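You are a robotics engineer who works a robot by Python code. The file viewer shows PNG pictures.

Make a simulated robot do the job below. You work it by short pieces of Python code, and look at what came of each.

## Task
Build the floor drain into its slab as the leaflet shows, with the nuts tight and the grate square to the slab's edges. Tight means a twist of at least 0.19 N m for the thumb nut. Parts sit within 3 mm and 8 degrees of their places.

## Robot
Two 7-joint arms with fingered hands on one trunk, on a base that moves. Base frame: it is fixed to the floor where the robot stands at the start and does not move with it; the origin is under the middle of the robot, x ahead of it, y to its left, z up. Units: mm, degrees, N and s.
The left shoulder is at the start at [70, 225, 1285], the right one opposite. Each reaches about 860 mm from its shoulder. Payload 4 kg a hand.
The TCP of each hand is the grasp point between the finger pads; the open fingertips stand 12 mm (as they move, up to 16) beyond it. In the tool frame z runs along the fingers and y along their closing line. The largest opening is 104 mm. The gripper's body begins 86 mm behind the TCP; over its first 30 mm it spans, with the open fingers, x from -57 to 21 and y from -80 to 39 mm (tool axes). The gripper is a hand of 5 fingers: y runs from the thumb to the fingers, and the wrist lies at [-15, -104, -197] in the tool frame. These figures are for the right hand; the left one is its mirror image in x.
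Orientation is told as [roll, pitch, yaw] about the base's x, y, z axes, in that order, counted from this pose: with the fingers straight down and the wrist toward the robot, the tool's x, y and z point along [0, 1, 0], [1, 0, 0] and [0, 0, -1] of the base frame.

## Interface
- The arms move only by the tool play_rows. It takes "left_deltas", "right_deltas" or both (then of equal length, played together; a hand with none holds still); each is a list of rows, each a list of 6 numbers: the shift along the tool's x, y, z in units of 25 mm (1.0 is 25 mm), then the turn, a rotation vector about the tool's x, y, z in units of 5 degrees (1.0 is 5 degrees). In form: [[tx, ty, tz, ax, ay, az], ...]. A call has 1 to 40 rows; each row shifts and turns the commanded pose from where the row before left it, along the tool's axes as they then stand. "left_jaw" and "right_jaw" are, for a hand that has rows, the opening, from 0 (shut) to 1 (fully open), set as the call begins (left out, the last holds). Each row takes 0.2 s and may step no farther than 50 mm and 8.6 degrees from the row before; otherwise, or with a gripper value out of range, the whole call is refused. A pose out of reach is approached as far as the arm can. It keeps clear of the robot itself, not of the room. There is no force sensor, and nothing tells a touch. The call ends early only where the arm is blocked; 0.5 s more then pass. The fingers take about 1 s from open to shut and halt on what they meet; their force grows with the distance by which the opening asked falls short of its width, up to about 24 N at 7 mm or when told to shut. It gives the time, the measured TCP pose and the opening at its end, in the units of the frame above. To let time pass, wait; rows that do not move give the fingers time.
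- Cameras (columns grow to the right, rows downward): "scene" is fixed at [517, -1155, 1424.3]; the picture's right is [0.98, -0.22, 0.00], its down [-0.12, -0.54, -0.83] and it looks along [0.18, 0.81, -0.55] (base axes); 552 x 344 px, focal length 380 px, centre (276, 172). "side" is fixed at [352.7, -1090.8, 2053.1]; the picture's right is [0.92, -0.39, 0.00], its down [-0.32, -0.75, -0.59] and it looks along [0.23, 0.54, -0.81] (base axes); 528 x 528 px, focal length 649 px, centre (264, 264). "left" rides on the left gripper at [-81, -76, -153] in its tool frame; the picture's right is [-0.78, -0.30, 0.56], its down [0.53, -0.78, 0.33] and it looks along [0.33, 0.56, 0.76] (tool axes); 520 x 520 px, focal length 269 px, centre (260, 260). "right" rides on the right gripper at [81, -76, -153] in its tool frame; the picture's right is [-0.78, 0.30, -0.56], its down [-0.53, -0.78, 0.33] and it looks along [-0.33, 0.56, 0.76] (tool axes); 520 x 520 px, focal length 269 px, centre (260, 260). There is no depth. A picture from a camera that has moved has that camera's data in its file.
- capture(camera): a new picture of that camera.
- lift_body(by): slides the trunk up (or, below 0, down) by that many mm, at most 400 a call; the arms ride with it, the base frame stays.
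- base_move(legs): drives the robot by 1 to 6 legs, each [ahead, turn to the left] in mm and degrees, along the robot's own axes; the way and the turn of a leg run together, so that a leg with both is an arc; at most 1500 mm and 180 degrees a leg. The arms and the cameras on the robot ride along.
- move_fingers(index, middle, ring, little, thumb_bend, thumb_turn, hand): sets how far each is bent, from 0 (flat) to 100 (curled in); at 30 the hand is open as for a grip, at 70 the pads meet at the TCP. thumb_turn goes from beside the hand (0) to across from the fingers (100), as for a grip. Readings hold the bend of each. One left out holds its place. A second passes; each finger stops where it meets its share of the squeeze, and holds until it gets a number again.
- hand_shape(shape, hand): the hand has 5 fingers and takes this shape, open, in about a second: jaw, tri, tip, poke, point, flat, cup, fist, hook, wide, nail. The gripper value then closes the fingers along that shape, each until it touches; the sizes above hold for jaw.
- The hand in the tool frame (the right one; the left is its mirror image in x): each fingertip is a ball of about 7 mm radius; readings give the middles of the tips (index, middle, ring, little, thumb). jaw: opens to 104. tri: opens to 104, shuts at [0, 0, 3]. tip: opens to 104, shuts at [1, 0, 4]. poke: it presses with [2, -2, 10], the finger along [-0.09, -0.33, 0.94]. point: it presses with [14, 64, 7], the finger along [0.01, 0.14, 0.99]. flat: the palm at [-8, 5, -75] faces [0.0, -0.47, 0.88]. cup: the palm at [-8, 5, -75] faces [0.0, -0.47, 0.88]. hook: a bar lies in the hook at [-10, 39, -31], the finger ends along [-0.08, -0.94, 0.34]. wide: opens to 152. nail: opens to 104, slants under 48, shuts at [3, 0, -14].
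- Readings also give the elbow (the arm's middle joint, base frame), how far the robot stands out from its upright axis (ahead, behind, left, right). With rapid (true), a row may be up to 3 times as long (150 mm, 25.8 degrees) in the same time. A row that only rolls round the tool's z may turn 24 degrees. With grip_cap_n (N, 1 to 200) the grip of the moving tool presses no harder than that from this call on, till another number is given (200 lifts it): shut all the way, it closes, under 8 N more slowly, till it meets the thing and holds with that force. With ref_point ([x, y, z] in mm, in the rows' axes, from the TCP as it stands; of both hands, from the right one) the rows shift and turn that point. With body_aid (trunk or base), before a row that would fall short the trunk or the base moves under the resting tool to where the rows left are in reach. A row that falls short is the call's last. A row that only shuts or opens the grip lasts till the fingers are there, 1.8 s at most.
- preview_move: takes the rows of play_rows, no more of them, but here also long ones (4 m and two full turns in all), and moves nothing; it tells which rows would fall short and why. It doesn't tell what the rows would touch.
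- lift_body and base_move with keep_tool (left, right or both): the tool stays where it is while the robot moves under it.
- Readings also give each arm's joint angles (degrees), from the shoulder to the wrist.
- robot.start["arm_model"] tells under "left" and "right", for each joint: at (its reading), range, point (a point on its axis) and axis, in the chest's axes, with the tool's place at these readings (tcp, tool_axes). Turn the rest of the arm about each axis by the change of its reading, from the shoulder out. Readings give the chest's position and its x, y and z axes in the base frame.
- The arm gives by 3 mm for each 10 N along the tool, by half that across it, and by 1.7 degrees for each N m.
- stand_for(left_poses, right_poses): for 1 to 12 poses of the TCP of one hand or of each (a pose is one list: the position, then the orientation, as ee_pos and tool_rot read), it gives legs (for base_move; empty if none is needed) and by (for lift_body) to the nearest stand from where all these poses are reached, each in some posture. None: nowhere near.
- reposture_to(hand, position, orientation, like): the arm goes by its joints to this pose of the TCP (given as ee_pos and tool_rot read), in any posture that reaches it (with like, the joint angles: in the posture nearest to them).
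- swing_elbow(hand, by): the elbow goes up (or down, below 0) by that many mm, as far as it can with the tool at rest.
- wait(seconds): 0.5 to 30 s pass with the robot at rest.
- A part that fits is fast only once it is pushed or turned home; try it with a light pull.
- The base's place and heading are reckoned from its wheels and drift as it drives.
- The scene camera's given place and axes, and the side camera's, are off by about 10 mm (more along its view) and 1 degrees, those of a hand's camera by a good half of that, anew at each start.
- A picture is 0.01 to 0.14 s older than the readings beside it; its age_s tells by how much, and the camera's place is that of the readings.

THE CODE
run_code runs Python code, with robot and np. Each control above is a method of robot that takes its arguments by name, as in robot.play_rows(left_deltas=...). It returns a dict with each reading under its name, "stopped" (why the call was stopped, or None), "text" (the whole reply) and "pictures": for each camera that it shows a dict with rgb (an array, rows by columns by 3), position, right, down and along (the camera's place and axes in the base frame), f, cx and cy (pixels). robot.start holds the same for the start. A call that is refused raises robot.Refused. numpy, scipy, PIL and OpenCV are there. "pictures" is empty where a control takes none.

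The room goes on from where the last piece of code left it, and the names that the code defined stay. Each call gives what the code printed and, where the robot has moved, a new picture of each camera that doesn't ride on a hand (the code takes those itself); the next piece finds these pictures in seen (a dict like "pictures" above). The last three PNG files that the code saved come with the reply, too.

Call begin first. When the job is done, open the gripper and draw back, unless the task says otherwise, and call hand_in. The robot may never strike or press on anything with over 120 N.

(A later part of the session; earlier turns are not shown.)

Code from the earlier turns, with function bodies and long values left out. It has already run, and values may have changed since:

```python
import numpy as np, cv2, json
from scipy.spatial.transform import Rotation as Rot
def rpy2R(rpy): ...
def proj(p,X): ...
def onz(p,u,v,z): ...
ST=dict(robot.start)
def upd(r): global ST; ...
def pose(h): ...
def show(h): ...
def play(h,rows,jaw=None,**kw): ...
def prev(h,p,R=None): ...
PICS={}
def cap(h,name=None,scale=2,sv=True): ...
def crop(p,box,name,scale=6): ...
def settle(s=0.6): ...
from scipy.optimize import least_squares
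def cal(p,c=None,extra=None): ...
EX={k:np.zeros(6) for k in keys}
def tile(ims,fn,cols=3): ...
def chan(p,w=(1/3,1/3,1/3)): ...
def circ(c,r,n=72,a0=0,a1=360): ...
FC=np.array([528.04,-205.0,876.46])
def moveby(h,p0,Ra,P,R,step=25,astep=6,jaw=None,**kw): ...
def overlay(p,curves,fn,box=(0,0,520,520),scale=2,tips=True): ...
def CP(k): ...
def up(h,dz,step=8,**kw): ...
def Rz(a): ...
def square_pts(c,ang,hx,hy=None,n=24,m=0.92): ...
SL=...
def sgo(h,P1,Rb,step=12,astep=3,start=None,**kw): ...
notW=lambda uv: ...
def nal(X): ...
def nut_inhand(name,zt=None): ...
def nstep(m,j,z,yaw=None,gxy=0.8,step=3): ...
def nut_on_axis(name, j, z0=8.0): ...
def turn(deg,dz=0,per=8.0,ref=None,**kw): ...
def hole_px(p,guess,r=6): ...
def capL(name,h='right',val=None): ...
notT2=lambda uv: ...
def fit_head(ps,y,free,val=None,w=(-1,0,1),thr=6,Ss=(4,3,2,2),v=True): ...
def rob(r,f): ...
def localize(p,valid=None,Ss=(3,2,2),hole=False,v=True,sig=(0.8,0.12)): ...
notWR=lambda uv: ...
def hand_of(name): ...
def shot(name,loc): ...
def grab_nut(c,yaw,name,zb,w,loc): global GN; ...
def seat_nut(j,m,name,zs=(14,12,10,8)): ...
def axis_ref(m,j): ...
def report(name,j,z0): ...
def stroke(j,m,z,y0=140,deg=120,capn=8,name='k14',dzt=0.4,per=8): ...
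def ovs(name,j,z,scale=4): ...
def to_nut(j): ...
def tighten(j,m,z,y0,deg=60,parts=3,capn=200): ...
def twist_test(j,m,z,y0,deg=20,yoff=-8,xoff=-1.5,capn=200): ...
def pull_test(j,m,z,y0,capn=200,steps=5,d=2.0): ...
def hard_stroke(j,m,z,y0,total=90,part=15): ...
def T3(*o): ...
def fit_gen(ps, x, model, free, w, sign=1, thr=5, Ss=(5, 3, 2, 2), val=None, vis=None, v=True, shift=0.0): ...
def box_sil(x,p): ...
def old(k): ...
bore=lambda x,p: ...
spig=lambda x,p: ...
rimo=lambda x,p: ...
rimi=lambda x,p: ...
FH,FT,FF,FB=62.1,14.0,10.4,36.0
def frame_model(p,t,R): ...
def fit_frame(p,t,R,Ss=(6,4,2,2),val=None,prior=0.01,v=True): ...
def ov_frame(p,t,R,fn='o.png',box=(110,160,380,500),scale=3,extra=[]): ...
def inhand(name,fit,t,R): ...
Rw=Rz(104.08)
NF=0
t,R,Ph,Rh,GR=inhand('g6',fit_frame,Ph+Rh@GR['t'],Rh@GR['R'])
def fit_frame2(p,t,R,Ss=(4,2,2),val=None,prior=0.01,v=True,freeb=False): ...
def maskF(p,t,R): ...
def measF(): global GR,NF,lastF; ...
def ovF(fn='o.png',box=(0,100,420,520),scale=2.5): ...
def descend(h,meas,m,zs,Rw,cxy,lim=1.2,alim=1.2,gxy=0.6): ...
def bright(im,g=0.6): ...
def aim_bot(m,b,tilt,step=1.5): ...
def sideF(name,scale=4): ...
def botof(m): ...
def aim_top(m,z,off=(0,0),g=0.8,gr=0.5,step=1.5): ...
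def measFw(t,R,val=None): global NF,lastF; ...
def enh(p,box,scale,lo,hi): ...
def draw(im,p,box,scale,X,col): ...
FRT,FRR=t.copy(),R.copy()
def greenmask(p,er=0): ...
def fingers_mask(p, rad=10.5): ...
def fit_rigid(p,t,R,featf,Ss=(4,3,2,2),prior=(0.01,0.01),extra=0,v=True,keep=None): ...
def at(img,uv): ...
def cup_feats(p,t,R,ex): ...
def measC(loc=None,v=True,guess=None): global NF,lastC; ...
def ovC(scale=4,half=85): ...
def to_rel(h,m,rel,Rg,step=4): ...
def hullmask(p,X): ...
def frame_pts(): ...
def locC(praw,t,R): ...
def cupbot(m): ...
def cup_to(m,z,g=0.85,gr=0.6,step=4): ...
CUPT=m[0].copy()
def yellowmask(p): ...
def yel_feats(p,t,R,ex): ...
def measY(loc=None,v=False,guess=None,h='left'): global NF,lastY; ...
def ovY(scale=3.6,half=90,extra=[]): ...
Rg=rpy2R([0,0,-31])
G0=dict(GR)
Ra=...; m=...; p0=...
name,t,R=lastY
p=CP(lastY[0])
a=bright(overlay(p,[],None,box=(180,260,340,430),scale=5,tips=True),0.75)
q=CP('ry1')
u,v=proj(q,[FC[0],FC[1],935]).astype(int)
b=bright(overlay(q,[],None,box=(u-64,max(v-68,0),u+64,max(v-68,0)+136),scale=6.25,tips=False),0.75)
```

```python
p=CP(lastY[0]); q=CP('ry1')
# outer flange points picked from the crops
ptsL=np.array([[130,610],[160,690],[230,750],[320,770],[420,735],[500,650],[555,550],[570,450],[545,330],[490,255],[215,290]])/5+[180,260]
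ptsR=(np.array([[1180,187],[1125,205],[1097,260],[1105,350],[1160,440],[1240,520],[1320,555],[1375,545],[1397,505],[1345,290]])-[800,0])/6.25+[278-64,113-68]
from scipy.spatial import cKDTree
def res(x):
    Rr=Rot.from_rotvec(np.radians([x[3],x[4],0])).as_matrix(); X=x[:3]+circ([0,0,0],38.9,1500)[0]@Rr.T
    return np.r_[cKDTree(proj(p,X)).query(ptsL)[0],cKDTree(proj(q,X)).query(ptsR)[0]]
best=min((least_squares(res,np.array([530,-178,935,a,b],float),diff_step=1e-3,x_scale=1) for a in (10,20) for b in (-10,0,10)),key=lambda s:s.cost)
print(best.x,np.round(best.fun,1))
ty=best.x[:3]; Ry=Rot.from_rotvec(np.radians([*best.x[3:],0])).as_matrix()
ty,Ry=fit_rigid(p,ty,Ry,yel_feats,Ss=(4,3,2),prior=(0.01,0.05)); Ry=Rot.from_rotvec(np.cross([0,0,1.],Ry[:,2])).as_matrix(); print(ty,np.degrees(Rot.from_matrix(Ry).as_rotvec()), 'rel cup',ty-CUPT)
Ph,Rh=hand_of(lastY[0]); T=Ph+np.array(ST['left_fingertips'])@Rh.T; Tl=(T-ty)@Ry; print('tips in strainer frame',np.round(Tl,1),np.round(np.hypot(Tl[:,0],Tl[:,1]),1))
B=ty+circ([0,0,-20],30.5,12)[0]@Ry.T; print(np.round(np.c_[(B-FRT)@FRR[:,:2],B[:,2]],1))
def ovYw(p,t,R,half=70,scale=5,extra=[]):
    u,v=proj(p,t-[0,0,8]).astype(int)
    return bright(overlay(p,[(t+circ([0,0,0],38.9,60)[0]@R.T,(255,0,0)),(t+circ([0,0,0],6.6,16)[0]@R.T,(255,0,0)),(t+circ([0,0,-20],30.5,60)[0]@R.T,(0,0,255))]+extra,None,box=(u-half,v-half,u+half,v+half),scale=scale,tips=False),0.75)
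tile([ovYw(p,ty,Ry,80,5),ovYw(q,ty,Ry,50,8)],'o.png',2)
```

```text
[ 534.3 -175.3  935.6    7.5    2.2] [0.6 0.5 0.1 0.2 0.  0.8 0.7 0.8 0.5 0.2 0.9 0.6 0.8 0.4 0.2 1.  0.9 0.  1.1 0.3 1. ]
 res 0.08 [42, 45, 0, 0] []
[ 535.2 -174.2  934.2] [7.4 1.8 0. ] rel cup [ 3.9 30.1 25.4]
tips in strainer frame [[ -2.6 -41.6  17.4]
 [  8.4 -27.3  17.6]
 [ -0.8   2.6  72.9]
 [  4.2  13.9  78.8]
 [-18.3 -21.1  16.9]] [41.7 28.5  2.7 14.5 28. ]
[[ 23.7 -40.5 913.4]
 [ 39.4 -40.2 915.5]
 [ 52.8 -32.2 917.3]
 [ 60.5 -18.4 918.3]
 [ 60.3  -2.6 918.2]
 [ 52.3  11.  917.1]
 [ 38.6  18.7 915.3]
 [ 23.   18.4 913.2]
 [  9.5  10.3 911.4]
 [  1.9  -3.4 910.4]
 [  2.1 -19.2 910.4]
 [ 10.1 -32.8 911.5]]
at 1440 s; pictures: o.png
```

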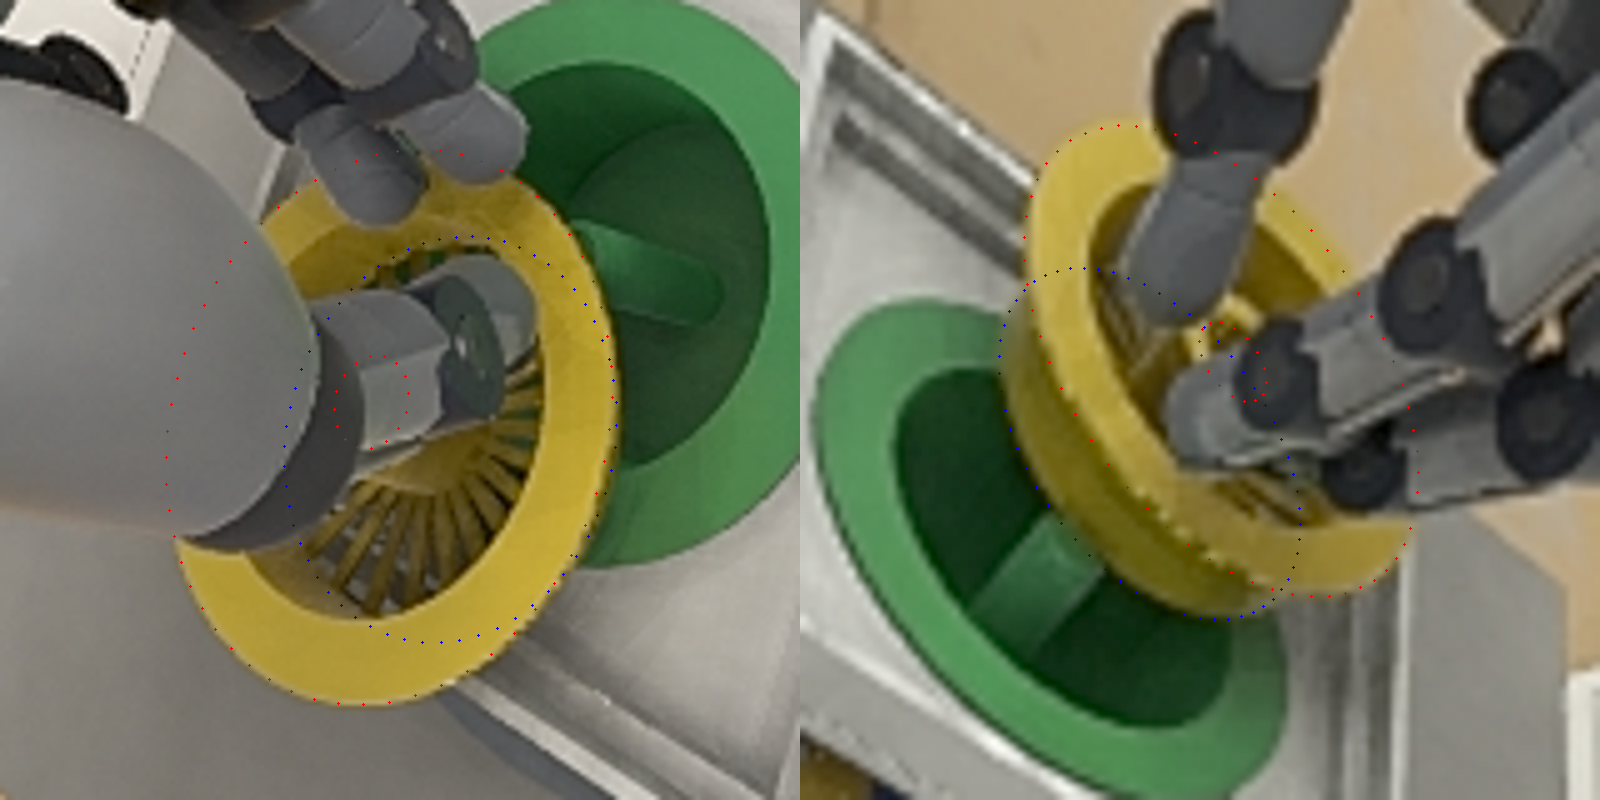

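```python
up('left',12,step=4); play('left',[[0]*6]*3,0.9,grip_cap_n=200); settle(0.5)
def locY(praw,t,R):
    p=cal(praw); a=hullmask(p,frame_pts()); b=hullmask(p,t+np.vstack([circ([0,0,2],42,24)[0],circ([0,0,-21],33,24)[0]])@R.T)
    return localize(praw,valid=lambda uv: notT2(uv*[-1,1]+[520,0])&notW(uv)&~a(uv)&~b(uv),v=False)
Rg=Ry@rpy2R([0,0,-31]); Pg=ty-Rg@np.array([0.3,0,22]); print(prev('left',Pg,Rg)['text'][:0])
r=sgo('left',Pg,Rg,step=8,astep=2); settle(0.6)
m=measY(locY,guess=(ty,Ry)); a=ovY()
Rg=m[1]@rpy2R([0,0,-31])
to_rel('left',m,[0.3,0,11],Rg,3); m=measY(locY,guess=m[:2]); b=ovY(); show('left'); print(ST['left_fingertips'])
tile([a,b],'o.png',2)
```

```text
every row is in reach
left fingertips at the last pose, as now bent (base frame): [[577.0, -210.0, 947.0], [586.0, -197.0, 948.0], [544.0, -159.0, 1014.0], [549.0, -150.0, 1022.0], [488.0, -149.0, 959.0]]

Y71 top [ 535.1 -173.   934. ] tilt [7.  1.8] in tool [ 1.5 -0.3 23.2] axis [ 0.2 -0.1] hand z 956.8
Y72 top [ 535.2 -173.2  934. ] tilt [7.3 1.8] in tool [ 0.8 -0.9 11. ] axis [-0.4  0.1] hand z 944.8
left pos [537.1, -175.0, 944.3] rot [4.8, 5.2, -30.9] w 94.0 q [66.0, 69.1, -91.7, 131.5, 48.3, -50.6, 27.5] t 1446.9
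[[-8.8, 53.2, 4.5], [8.3, 53.9, 4.7], [25.0, -7.5, -54.3], [36.2, -7.7, -61.9], [-0.8, -55.4, 3.0]]
at 1447 s; pictures: scene, side, o.png
```

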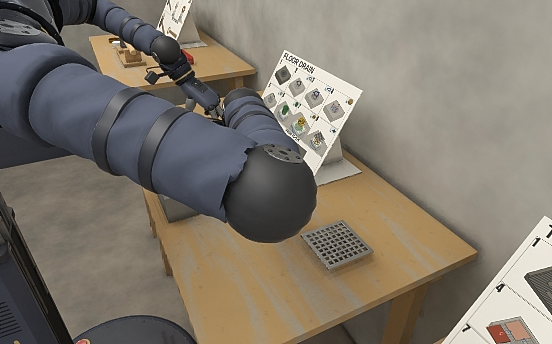

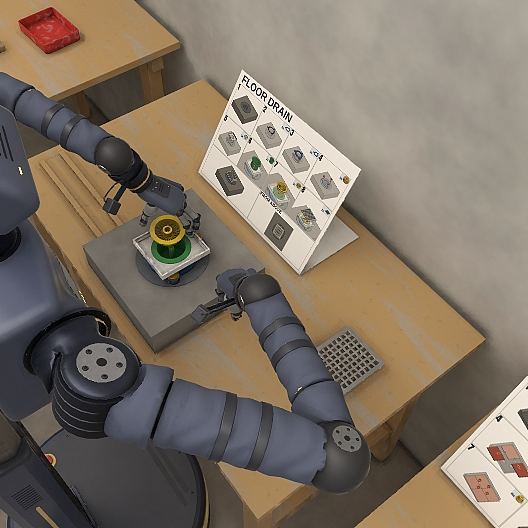

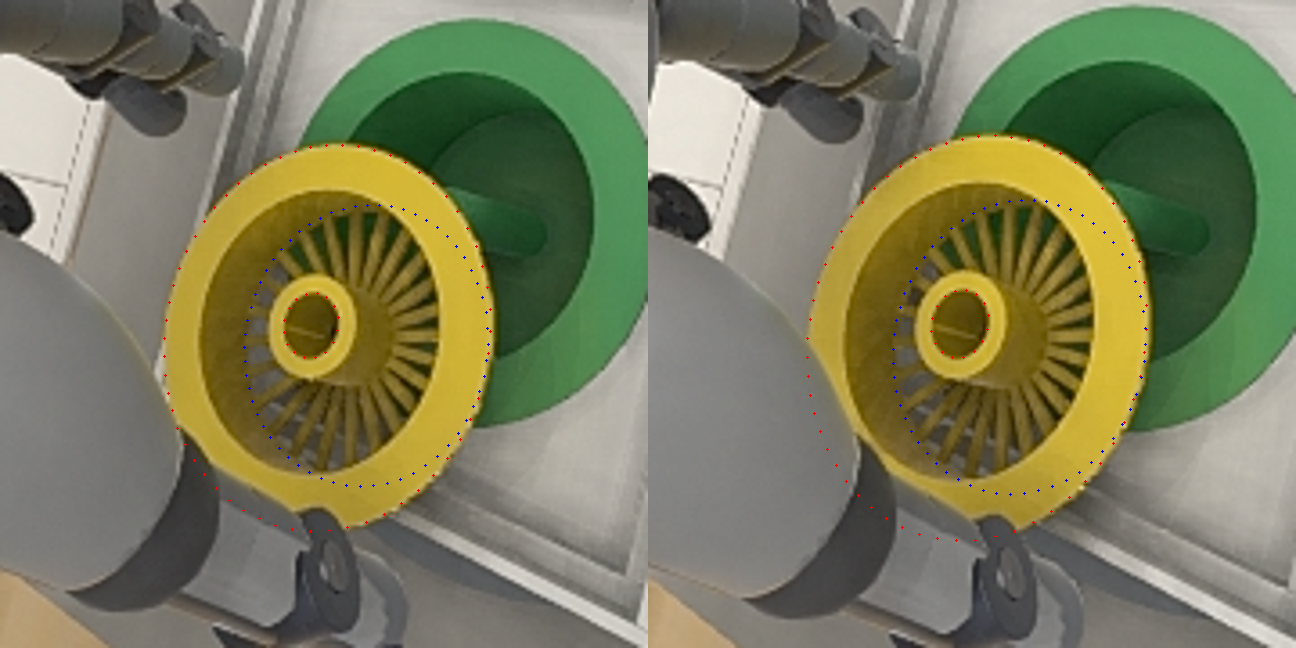

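```python
play('left',[[0]*6]*2,86/104); settle(0.5)
tgt=[0.5,0.3,1.5]
for i in range(4):
    to_rel('left',m,tgt,Rg,2.5); m=measY(locY,guess=m[:2])
    if np.linalg.norm((GR['t']-tgt)*[1,0.5,1.5])<0.8: break
play('left',[[0]*6],0.0,grip_cap_n=3); settle(0.8); print(ST['left_fingertips'],ST['left_grip_width'])
m=measY(locY,guess=m[:2]); a=ovY()
cap('right','ry2',sv=False); b=cv2.resize(ovYw(CP('ry2'),m[0],m[1],50,6.5),a.shape[:2]); tile([a,b],'o.png',2)
```

```text
Y73 top [ 537.9 -174.2  931. ] tilt [1.4 0.3] in tool [0.  3.1 4.2] axis [ 3.8 -4.1] hand z 935.4
Y74 top [ 537.9 -174.2  930.9] tilt [1.3 0.3] in tool [0.9 1.  1. ] axis [ 4.5 -3.9] hand z 931.8
Y75 top [ 538.4 -174.   931.1] tilt [1.2 0.7] in tool [0.3 1.1 1.1] axis [ 4.7 -3.9] hand z 932.2
[[-8.2, 39.7, 4.2], [8.4, 34.6, 3.7], [25.0, -6.0, -60.4], [35.9, -8.4, -66.0], [-0.3, -44.8, 3.0]] 64.2
Y76 top [ 536.2 -175.   933.2] tilt [ 3.  -6.9] in tool [-1.5 -0.8 -1.3] axis [-0.8 -9.7] hand z 932.0
at 1455 s; pictures: scene, side, o.png
```

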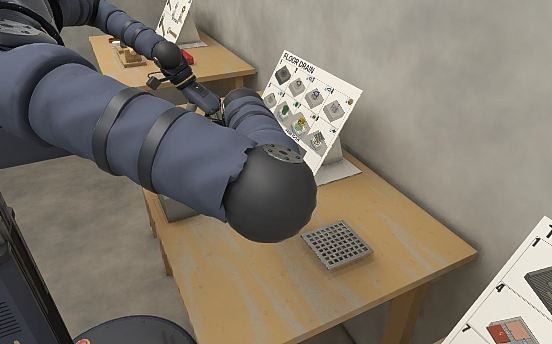

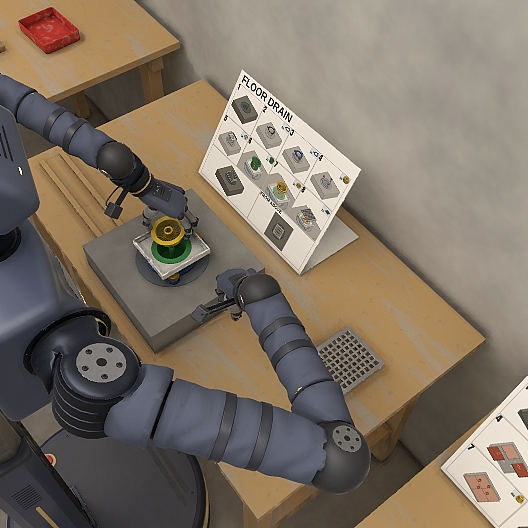

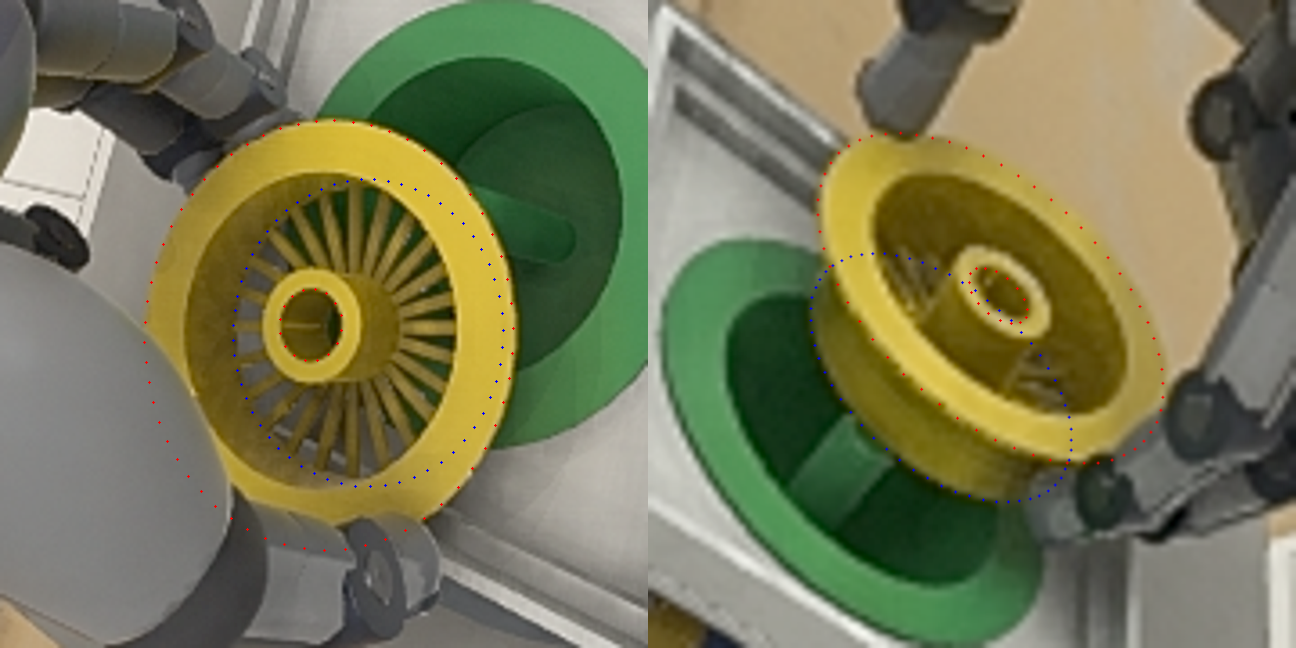

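```python
play('left',[[0]*6]*3,92/104); settle(0.8); print(ST['left_fingertips'])
m=measY(locY,guess=(np.array([538,-174,931.]),Rot.from_rotvec(np.radians([1.3,0.3,0])).as_matrix())); a=ovY()
cap('right','ry3',sv=False); b=cv2.resize(ovYw(CP('ry3'),m[0],m[1],50,6.5),a.shape[:2]); tile([a,b],'o.png',2)
```

```text
[[-9.4, 52.7, 4.0], [9.1, 55.7, 4.7], [24.3, -6.5, -57.1], [36.3, -8.6, -62.4], [-0.3, -54.0, 3.4]]
Y77 top [ 541.  -174.3  931.9] tilt [1.2 2.3] in tool [1.3 2.9 0.9] axis [ 5.5 -2.4] hand z 932.9
at 1458 s; pictures: scene, side, o.png
```

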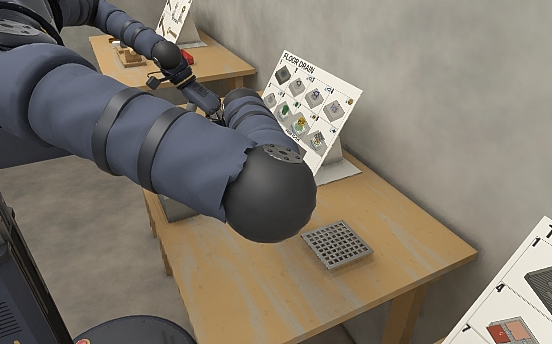

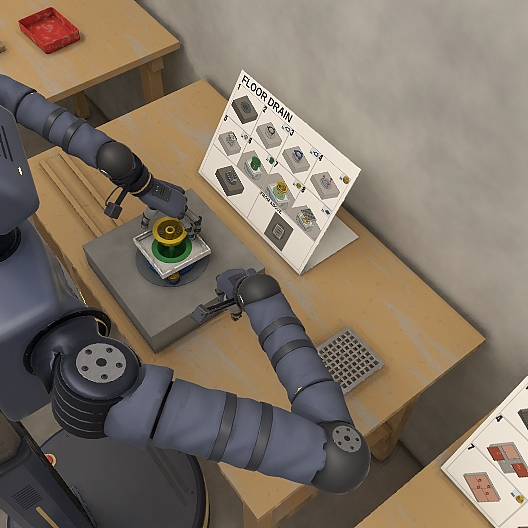

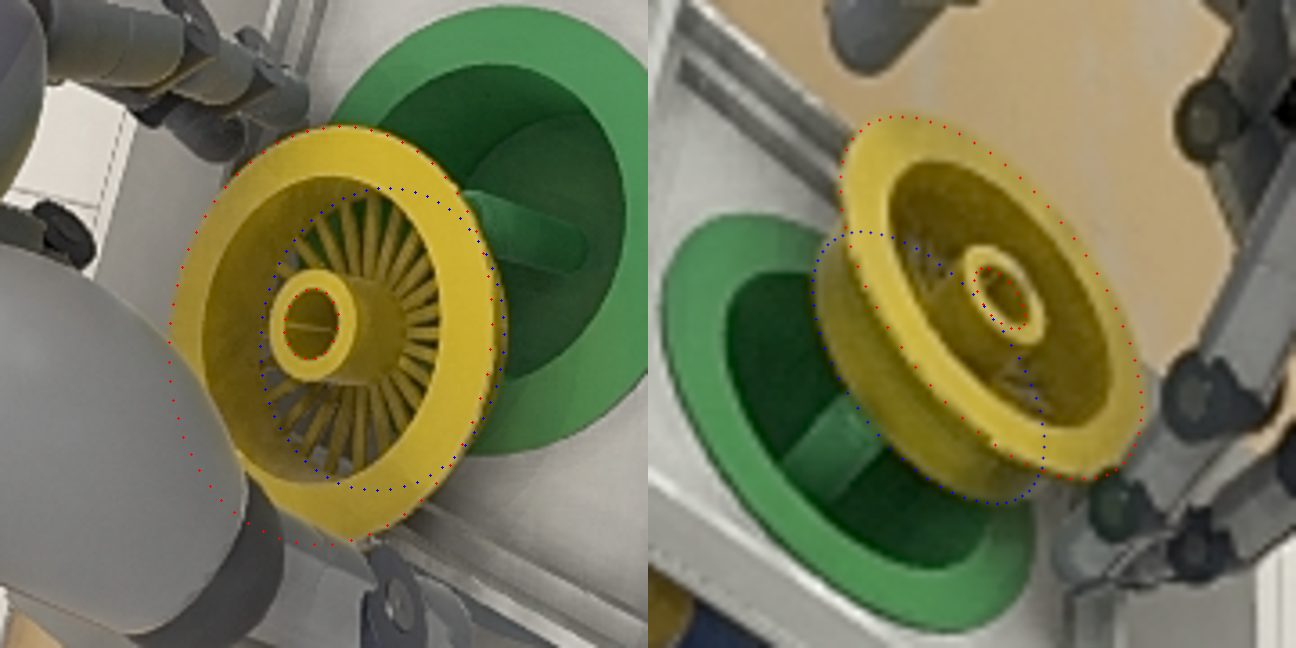

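```python
tgt=[0.4,0.3,1.4]
for i in range(5):
    Rg=m[1]@rpy2R([0,0,-31]); to_rel('left',m,tgt,Rg,2.0); m=measY(locY,guess=m[:2])
    good=np.linalg.norm((GR['t']-tgt)*[1,0.5,1.5])<0.8 and np.linalg.norm(np.degrees(GR['R'][:2,2]))<1.0
    if good: break
if good:
    play('left',[[0]*6]*2,85/104); settle(0.5); m=measY(locY,guess=m[:2])
    if np.linalg.norm((GR['t']-tgt)*[1,0.5,1.5])<1.1:
        play('left',[[0]*6],0.0,grip_cap_n=3); settle(0.8); print(ST['left_fingertips'],ST['left_grip_width'])
        m=measY(locY,guess=m[:2])
a=ovY()
cap('right','ry4',sv=False); b=cv2.resize(ovYw(CP('ry4'),m[0],m[1],50,6.5),a.shape[:2]); tile([a,b],'o.png',2)
```

```text
Y78 top [ 538.4 -174.4  930.9] tilt [1.3 0.3] in tool [-0.7 -1.7  3. ] axis [-1.2 -1.8] hand z 933.8
Y79 top [ 538.5 -174.4  930.9] tilt [1.3 0.3] in tool [-0.1  0.9  0.4] axis [-0.1 -0.3] hand z 931.3
Y80 top [ 538.5 -174.4  930.9] tilt [1.5 0.3] in tool [ 1.1 -0.1  0.8] axis [-0.1  0.2] hand z 931.7
Y81 top [ 538.5 -174.4  930.9] tilt [1.4 0.3] in tool [-0.   0.1  2.1] axis [-0.1  0.2] hand z 933.0
Y82 top [ 538.4 -174.4  930.9] tilt [1.3 0.3] in tool [ 0.9 -0.3  0.9] axis [0.  0.1] hand z 931.8
at 1464 s; pictures: scene, side, o.png
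```

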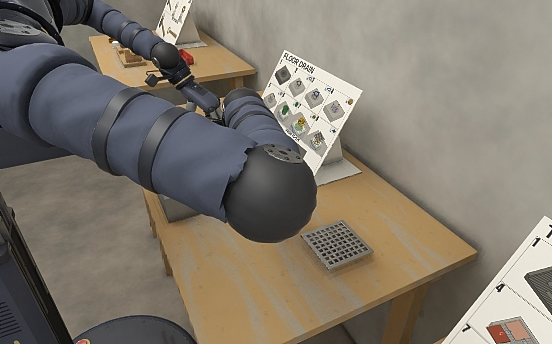

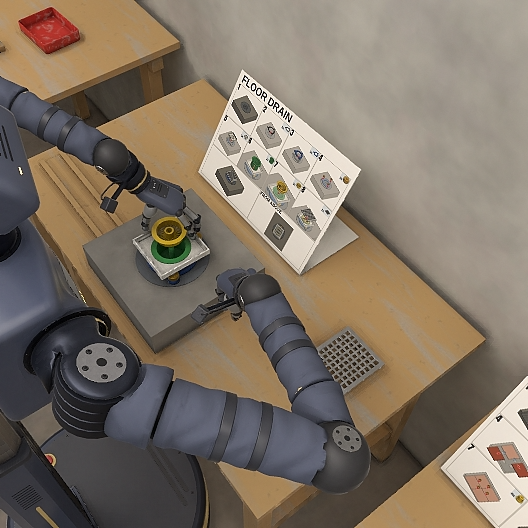

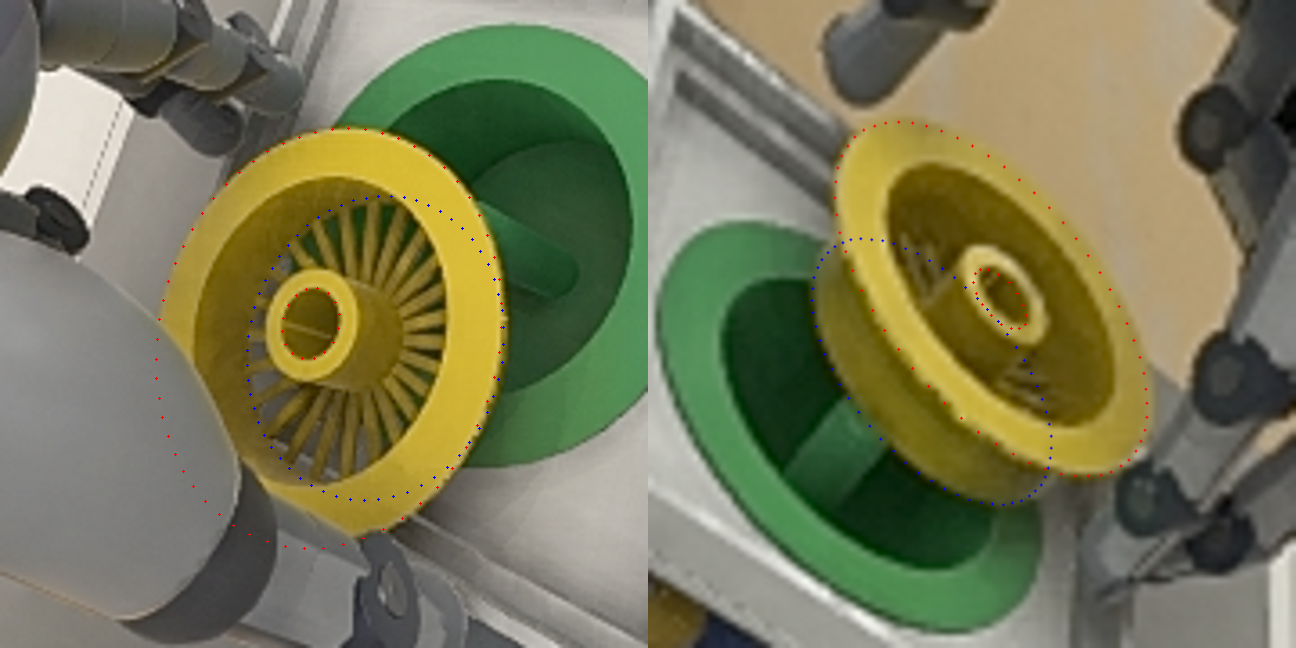

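```python
play('left',[[0]*6]*2,85/104); settle(0.5); m=measY(locY,guess=m[:2])
play('left',[[0]*6],0.0,grip_cap_n=3); settle(0.8); print(ST['left_fingertips'],ST['left_grip_width'])
m=measY(locY,guess=m[:2])
up('left',4,step=2); settle(0.6); m=measY(locY); print(ST['left_fingertips'],ST['left_grip_width'])
a=ovY()
cap('right','ry5',sv=False); b=cv2.resize(ovYw(CP('ry5'),m[0],m[1],50,6.5),a.shape[:2]); tile([a,b],'o.png',2)
```

```text
Y83 top [ 538.4 -174.5  931. ] tilt [1.3 0.3] in tool [ 0.8 -0.3  0.9] axis [0.  0.1] hand z 931.9
[[-9.1, 41.0, 4.3], [8.9, 41.1, 4.3], [25.3, -5.2, -59.8], [36.5, -7.3, -65.8], [0.1, -45.3, 2.7]] 73.6
Y84 top [ 538.  -174.3  931.7] tilt [0.7 1.2] in tool [ 0.7 -0.8  0.1] axis [1.  0.6] hand z 931.8
Y85 top [ 538.  -175.1  935.9] tilt [0.6 1.2] in tool [ 0.7 -0.7  0.2] axis [1.  0.5] hand z 936.0
[[-9.1, 41.0, 4.3], [8.9, 41.1, 4.3], [25.3, -5.2, -59.8], [36.5, -7.3, -65.8], [0.1, -45.3, 2.7]] 73.2
at 1469 s; pictures: scene, side, o.png
```

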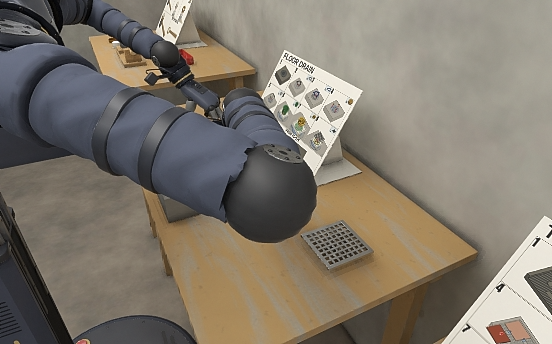

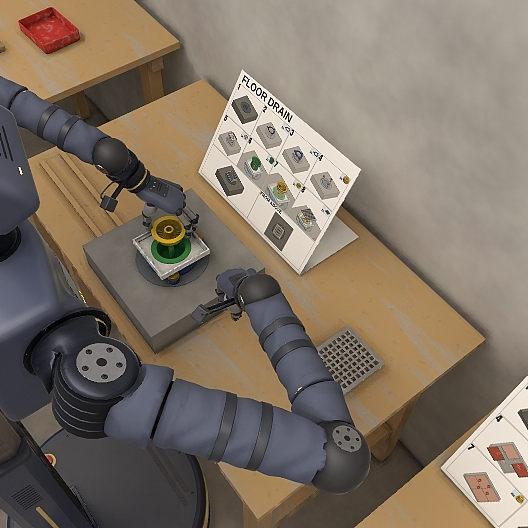

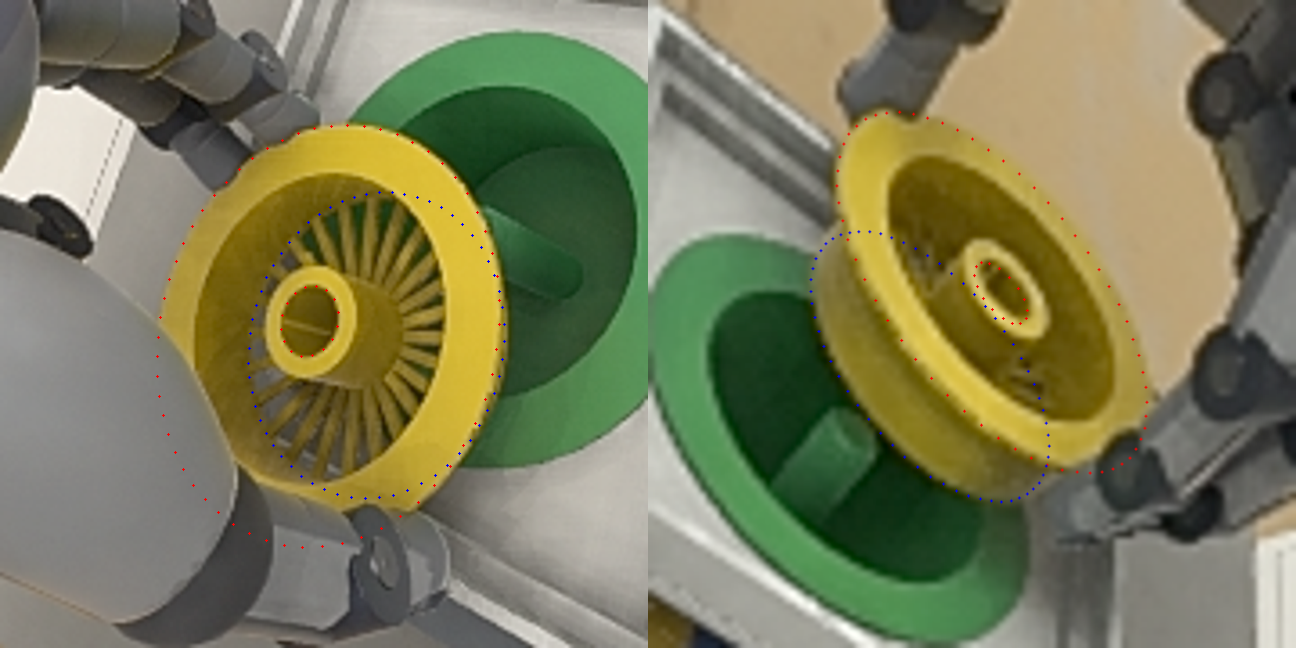

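```python
def cup_feats_top(p,t,R,ex): return cup_feats(p,t,R,ex)[:2]
def cupnow(name,v=True):
    p=CP(name); t,R=fit_rigid(p,CUPT,np.eye(3),cup_feats_top,Ss=(4,3,2),prior=(0.01,20),v=False)
    t2=onz(p,*proj(p,t),908.9)
    if v: print('   cup',np.round(t,1),np.round(t2,1))
    return t,t2
cn,cn2=cupnow(lastY[0])
tgt=cn2[:2].copy()
def ybot(m): return m[0]+m[1]@[0,0,-20]-[tgt[0],tgt[1],0]
def y_to(m,z,g=0.8,gr=0.6,step=3):
    t,R,Ph,Rh=m; b=t+R@[0,0,-20]
    D=Rot.from_rotvec(-Rot.from_matrix(R).as_rotvec()*gr).as_matrix()
    bn=np.array([*(b[:2]+g*(tgt-b[:2])),z-20]); moveby('left',Ph,Rh,bn+D@(Ph-b),D@Rh,step=step,astep=1); settle(0.6)
y_to(m,935,g=0.97,gr=0.9); m=measY(locY); print('   bot',ybot(m)); cupnow(lastY[0])
for i in range(5):
    if np.linalg.norm(ybot(m)[:2])<0.4 and m[0][2]<933.5: break
    y_to(m,932.5,g=0.65); m=measY(locY); print('   bot',ybot(m)); cupnow(lastY[0])
a=ovY(extra=[(circ([*tgt,908.9],44.8,60)[0],(255,0,255))])
cap('right','ry6',sv=False); b=cv2.resize(ovYw(CP('ry6'),m[0],m[1],50,6.5),a.shape[:2]); tile([a,b],'o.png',2)
```

```text
cup [ 531.1 -204.3  908.5] [ 530.9 -204.3  908.9]
Y86 top [ 531.6 -202.4  934.8] tilt [ 0.4 -0.1] in tool [ 0.8 -0.7  0.3] axis [0.9 0.4] hand z 935.0
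   bot [  0.8   2.1 914.8]
   cup [ 531.2 -204.1  908.2] [ 530.8 -204.3  908.9]
Y87 top [ 530.1 -204.   933.1] tilt [ 0.4 -0. ] in tool [ 0.8 -0.7  0.2] axis [0.9 0.4] hand z 933.3
   bot [ -0.7   0.5 913.1]
   cup [ 531.3 -204.1  908.4] [ 531.  -204.2  908.9]
Y88 top [ 531.3 -204.2  931.8] tilt [-0.1  0. ] in tool [ 0.9 -0.6  0.3] axis [0.8 0.3] hand z 932.1
   bot [  0.4   0.1 911.8]
   cup [ 531.3 -204.1  908.4] [ 531.  -204.2  908.9]
Y89 top [ 531.6 -204.   932.9] tilt [0.5 0.3] in tool [ 1.2 -0.6  0. ] axis [0.5 0.8] hand z 933.0
   bot [  0.7   0.4 912.9]
   cup [ 531.3 -204.2  908.2] [ 530.9 -204.3  908.9]
Y90 top [ 530.8 -203.7  932.9] tilt [0.4 0.4] in tool [ 1.2 -0.6 -0.1] axis [0.6 0.9] hand z 932.8
   bot [ -0.2   0.8 912.9]
   cup [ 531.4 -204.1  908.4] [ 531.1 -204.2  908.9]
Y91 top [ 530.6 -205.1  931.7] tilt [-0.3  0.5] in tool [ 0.9 -0.6 -0.2] axis [0.9 1.3] hand z 931.5
   bot [ -0.5  -0.8 911.7]
   cup [ 531.2 -204.1  908.7] [ 531.1 -204.2  908.9]
at 1477 s; pictures: scene, side, o.png
```

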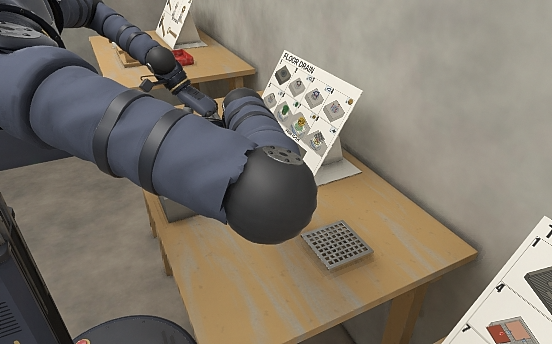

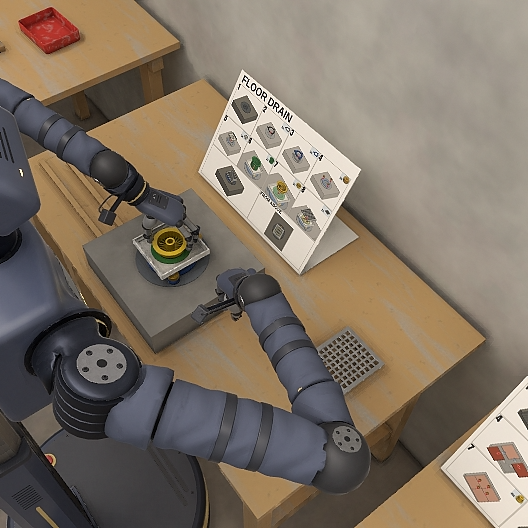

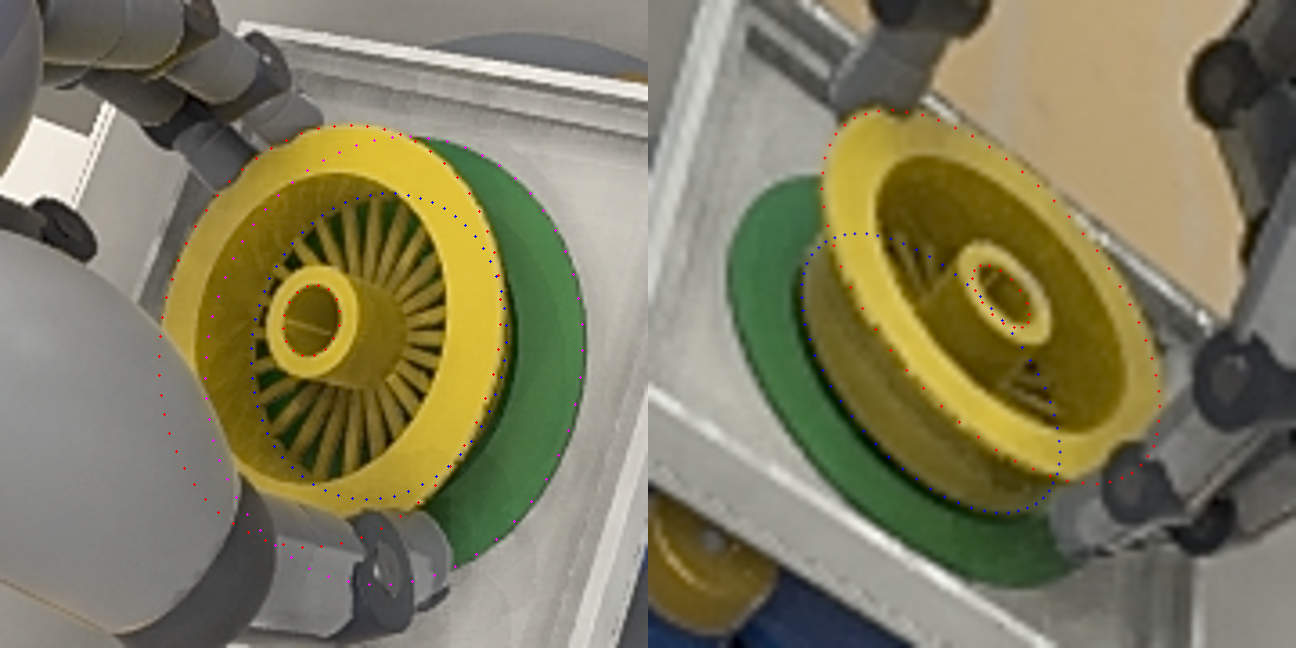

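```python
tgt=np.array([531.2,-204.15]); G0=dict(GR)
for z in (930.8,928.8,926.8,924.8,922.5,920.3):
    y_to(m,z,g=0.5,gr=0.25,step=1.5); m=measY(locY); print('   bot',ybot(m))
    d=abs(GR['t'][2]-G0['t'][2]); a_=np.degrees(np.linalg.norm(GR['R'][:,2]-G0['R'][:,2]))
    if d>1.2 or a_>2.0: print('shift',d,a_); break
print(ST['left_fingertips'])
a=ovY(extra=[(circ([*tgt,908.9],44.8,60)[0],(255,0,255))])
cap('right','ry7',sv=False); b=cv2.resize(ovYw(CP('ry7'),m[0],m[1],50,6.5),a.shape[:2]); tile([a,b],'o.png',2)
```

```text
Y92 top [ 530.7 -205.   930.6] tilt [-0.3  0.5] in tool [ 0.9 -0.6 -0.2] axis [0.9 1.2] hand z 930.3
   bot [ -0.7  -0.9 910.6]
Y93 top [ 531.1 -203.5  929.3] tilt [-0.2  0.5] in tool [ 0.8 -0.6 -0.3] axis [0.9 1.3] hand z 929.0
   bot [ -0.3   0.5 909.3]
Y94 top [ 531.3 -204.1  927.5] tilt [0.2 0.4] in tool [ 0.8 -0.6 -0.3] axis [0.9 1.3] hand z 927.2
   bot [ -0.1   0.2 907.5]
Y95 top [ 531.6 -204.   924. ] tilt [-0.4  0.2] in tool [ 0.8 -0.6 -0.3] axis [1.5 1.2] hand z 923.8
   bot [  0.3   0.  904. ]
Y96 top [ 531.5 -204.7  923. ] tilt [ 0.3 -0.1] in tool [ 0.8 -0.7 -0.3] axis [0.8 1.3] hand z 922.6
   bot [  0.3  -0.5 903. ]
Y97 top [ 531.4 -203.7  920.3] tilt [-0.5  0.3] in tool [ 0.7 -0.6 -0.4] axis [1.6 1.3] hand z 919.9
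   bot [  0.1   0.3 900.3]
[[-9.1, 41.0, 4.3], [8.9, 41.1, 4.3], [25.4, -5.7, -60.8], [36.5, -7.3, -65.8], [-1.5, -44.9, 2.6]]
at 1485 s; pictures: scene, side, o.png
```

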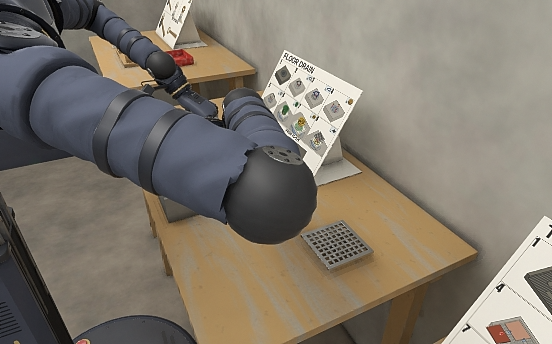

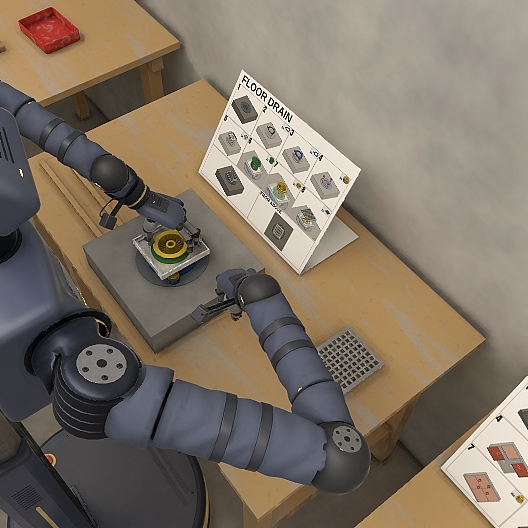

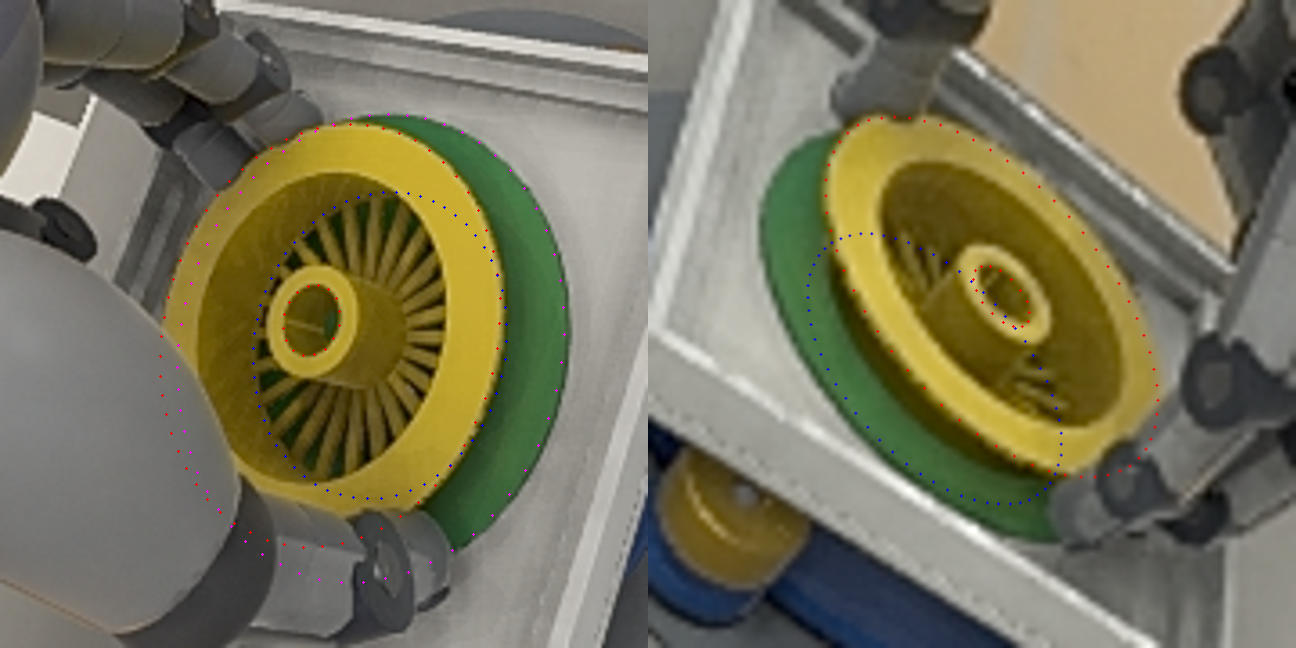

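```python
play('left',[[0]*6]*3,86/104); settle(0.6); print(ST['left_fingertips'])
m=measY(locY,guess=(np.array([531.3,-204,911.]),np.eye(3)))
up('left',30,step=5); settle(0.6); m=measY(locY,guess=m[:2]); print(m[0]-FRT); cupnow(lastY[0])
a=ovY(extra=[(circ([*tgt,908.9],44.8,60)[0],(255,0,255)),(FRT+square_pts([0,0,0],0,FH,n=24)[0]@FRR.T,(0,255,255))])
cap('right','ry8',sv=False); b=cv2.resize(ovYw(CP('ry8'),m[0],m[1],50,6.5),a.shape[:2]); tile([a,b],'o.png',2)
```

```text
[[-9.0, 49.7, 4.2], [8.7, 50.1, 3.8], [25.0, -6.9, -55.0], [37.2, -8.3, -62.7], [-0.4, -49.6, 2.6]]
Y98 top [ 530.9 -204.3  910.6] tilt [-0.1 -0. ] in tool [-0.3 -1.   9.3] axis [1.1 1.3] hand z 919.9
Y99 top [ 530.8 -204.3  910.6] tilt [-0.1 -0. ] in tool [-0.8 -1.  39.1] axis [1.1 1.3] hand z 949.7
[-1.   0.1 -7.4]
   cup [ 531.3 -204.1  908.4] [ 531.  -204.2  908.9]
at 1489 s; pictures: scene, side, o.png
```

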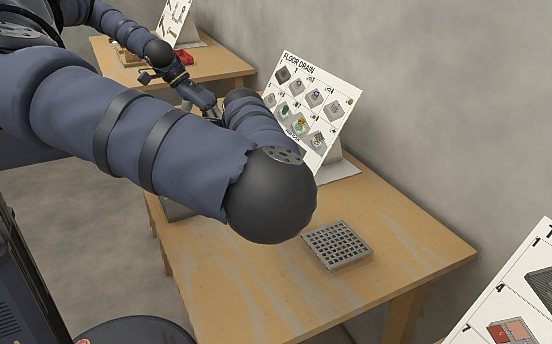

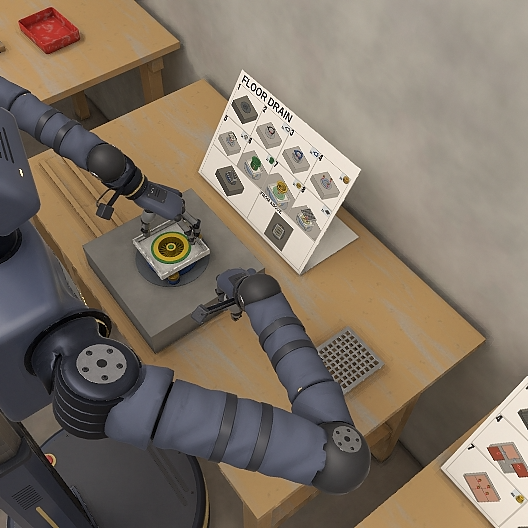

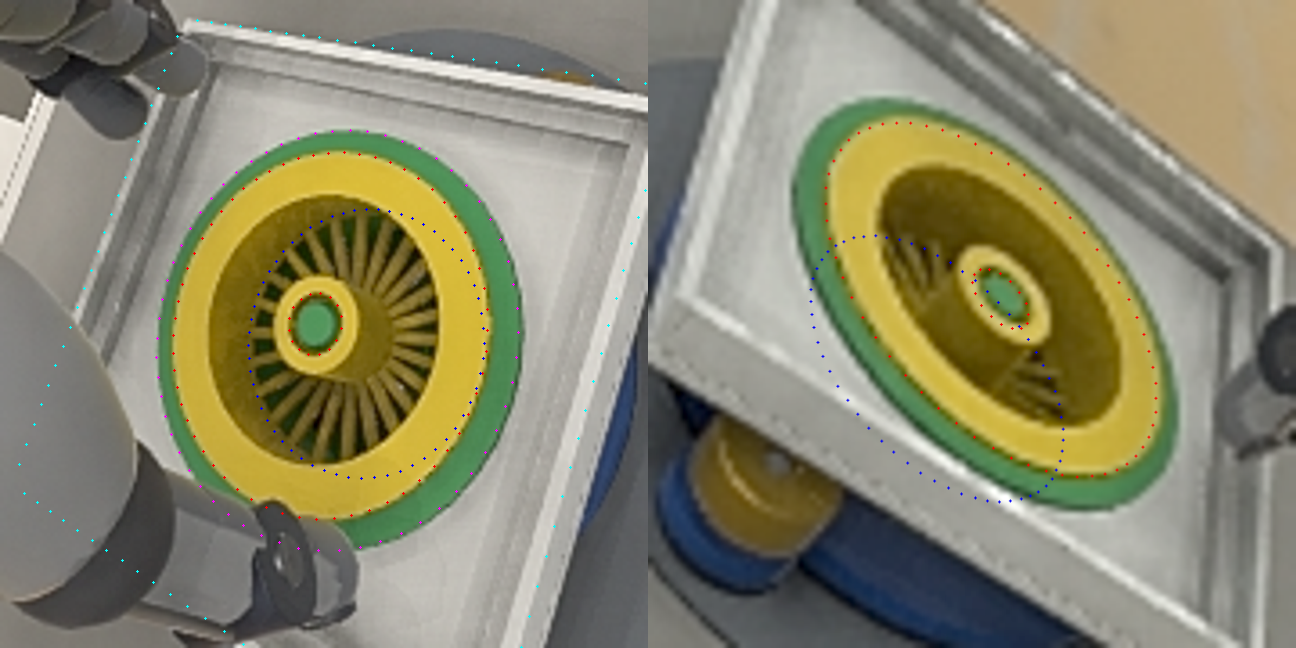

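```python
YT=m[0].copy()
def sq_feats(p,t,R,ex):
    if '_k' not in p: p['_k']=chan(p)
    im=p['_k']; cam=R.T@(p['position']-t)
    val=p.get('_val',lambda uv: np.ones(len(uv),bool))
    X,N=square_pts([0,0,0],0,FH,n=30); near=((X-cam)*N).sum(1)<0
    Xs=X.copy(); Xs[near,2]-=FT
    F=[(Xs,N,im,-1,5,lambda i,uv,n: val(uv))]
    F.append((X,N,im,-1,4,lambda i,uv,n: val(uv)&near[i]&(np.abs(((X-cam)*N).sum(1))[i]>25)))
    return F
def frame_now(name,yaws=(-8,-4,0,4,8),val=None,v=True):
    p=CP(name); p['_val']=val or (notWR if p['cam']=='right' else notW); best=None
    for y in yaws:
        K=[]; t,R=fit_rigid(p,FRT,Rw@Rz(y),sq_feats,Ss=(5,3,2,2),prior=(0.3,1.0),v=False,keep=K)
        n=sum(len(k) for k in K)
        if best is None or n>best[0]: best=(n,t,R)
    n,t,R=best
    if v: print(name,'frame',n,np.round(t-[FC[0],FC[1],0],1),np.round(np.degrees(Rot.from_matrix(R@Rw.T).as_rotvec()),2))
    return t,R
t,R=frame_now(lastY[0])
p0,Ra=pose('left'); r=sgo('left',[p0[0],p0[1]+30,975],rpy2R([0,0,-35]),step=15); r=sgo('left',[500,10,965],rpy2R([0,0,-75]),step=20,astep=4); r=sgo('left',[505,20,925],rpy2R([0,0,-85]),step=15,astep=4); print(r['stopped'])
upd(robot.hand_shape(shape='wide',hand='right')); play('right',[[0]*6]*2,0.95,grip_cap_n=200)
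Rq=rpy2R([0,0,104.3]); r=sgo('right',np.array([FC[0],FC[1],960])-Rq@np.array([-4,-1.3,0]),Rq,step=20); settle(0.7); show('right')
def capFr():
    global NF
    NF+=1; name='F%d'%NF; cap('right',name,sv=False); EX.pop(name,None); a=hullmask(cal(PICS[name]),frame_pts()+0)
    EX[name]=localize(PICS[name],valid=lambda uv: notWR(uv)&~a(uv),v=False); return name
nm=capFr(); t,R=frame_now(nm)
overlay(CP(nm),[(t+square_pts([0,0,0],0,FH,n=24)[0]@R.T,(255,0,0)),(square_pts(SL[:3],*SL[3:],n=30)[0],(0,255,255))],'o.png',box=(0,100,420,520),scale=2.5);
```

```text
Y99 frame 110 [  0.2   0.8 917.8] [-0.2 -0.  -0.9]
None
right pos [522.6, -204.0, 957.9] rot [0.4, 0.3, 104.2] w 144.2 q [71.6, 5.4, -91.9, 95.0, 72.3, -51.2, -0.8] t 1501.8
F100 frame 95 [  0.2   0.6 917.5] [ 0.2  0.2 -0.8]
at 1502 s; pictures: scene, side, o.png
```

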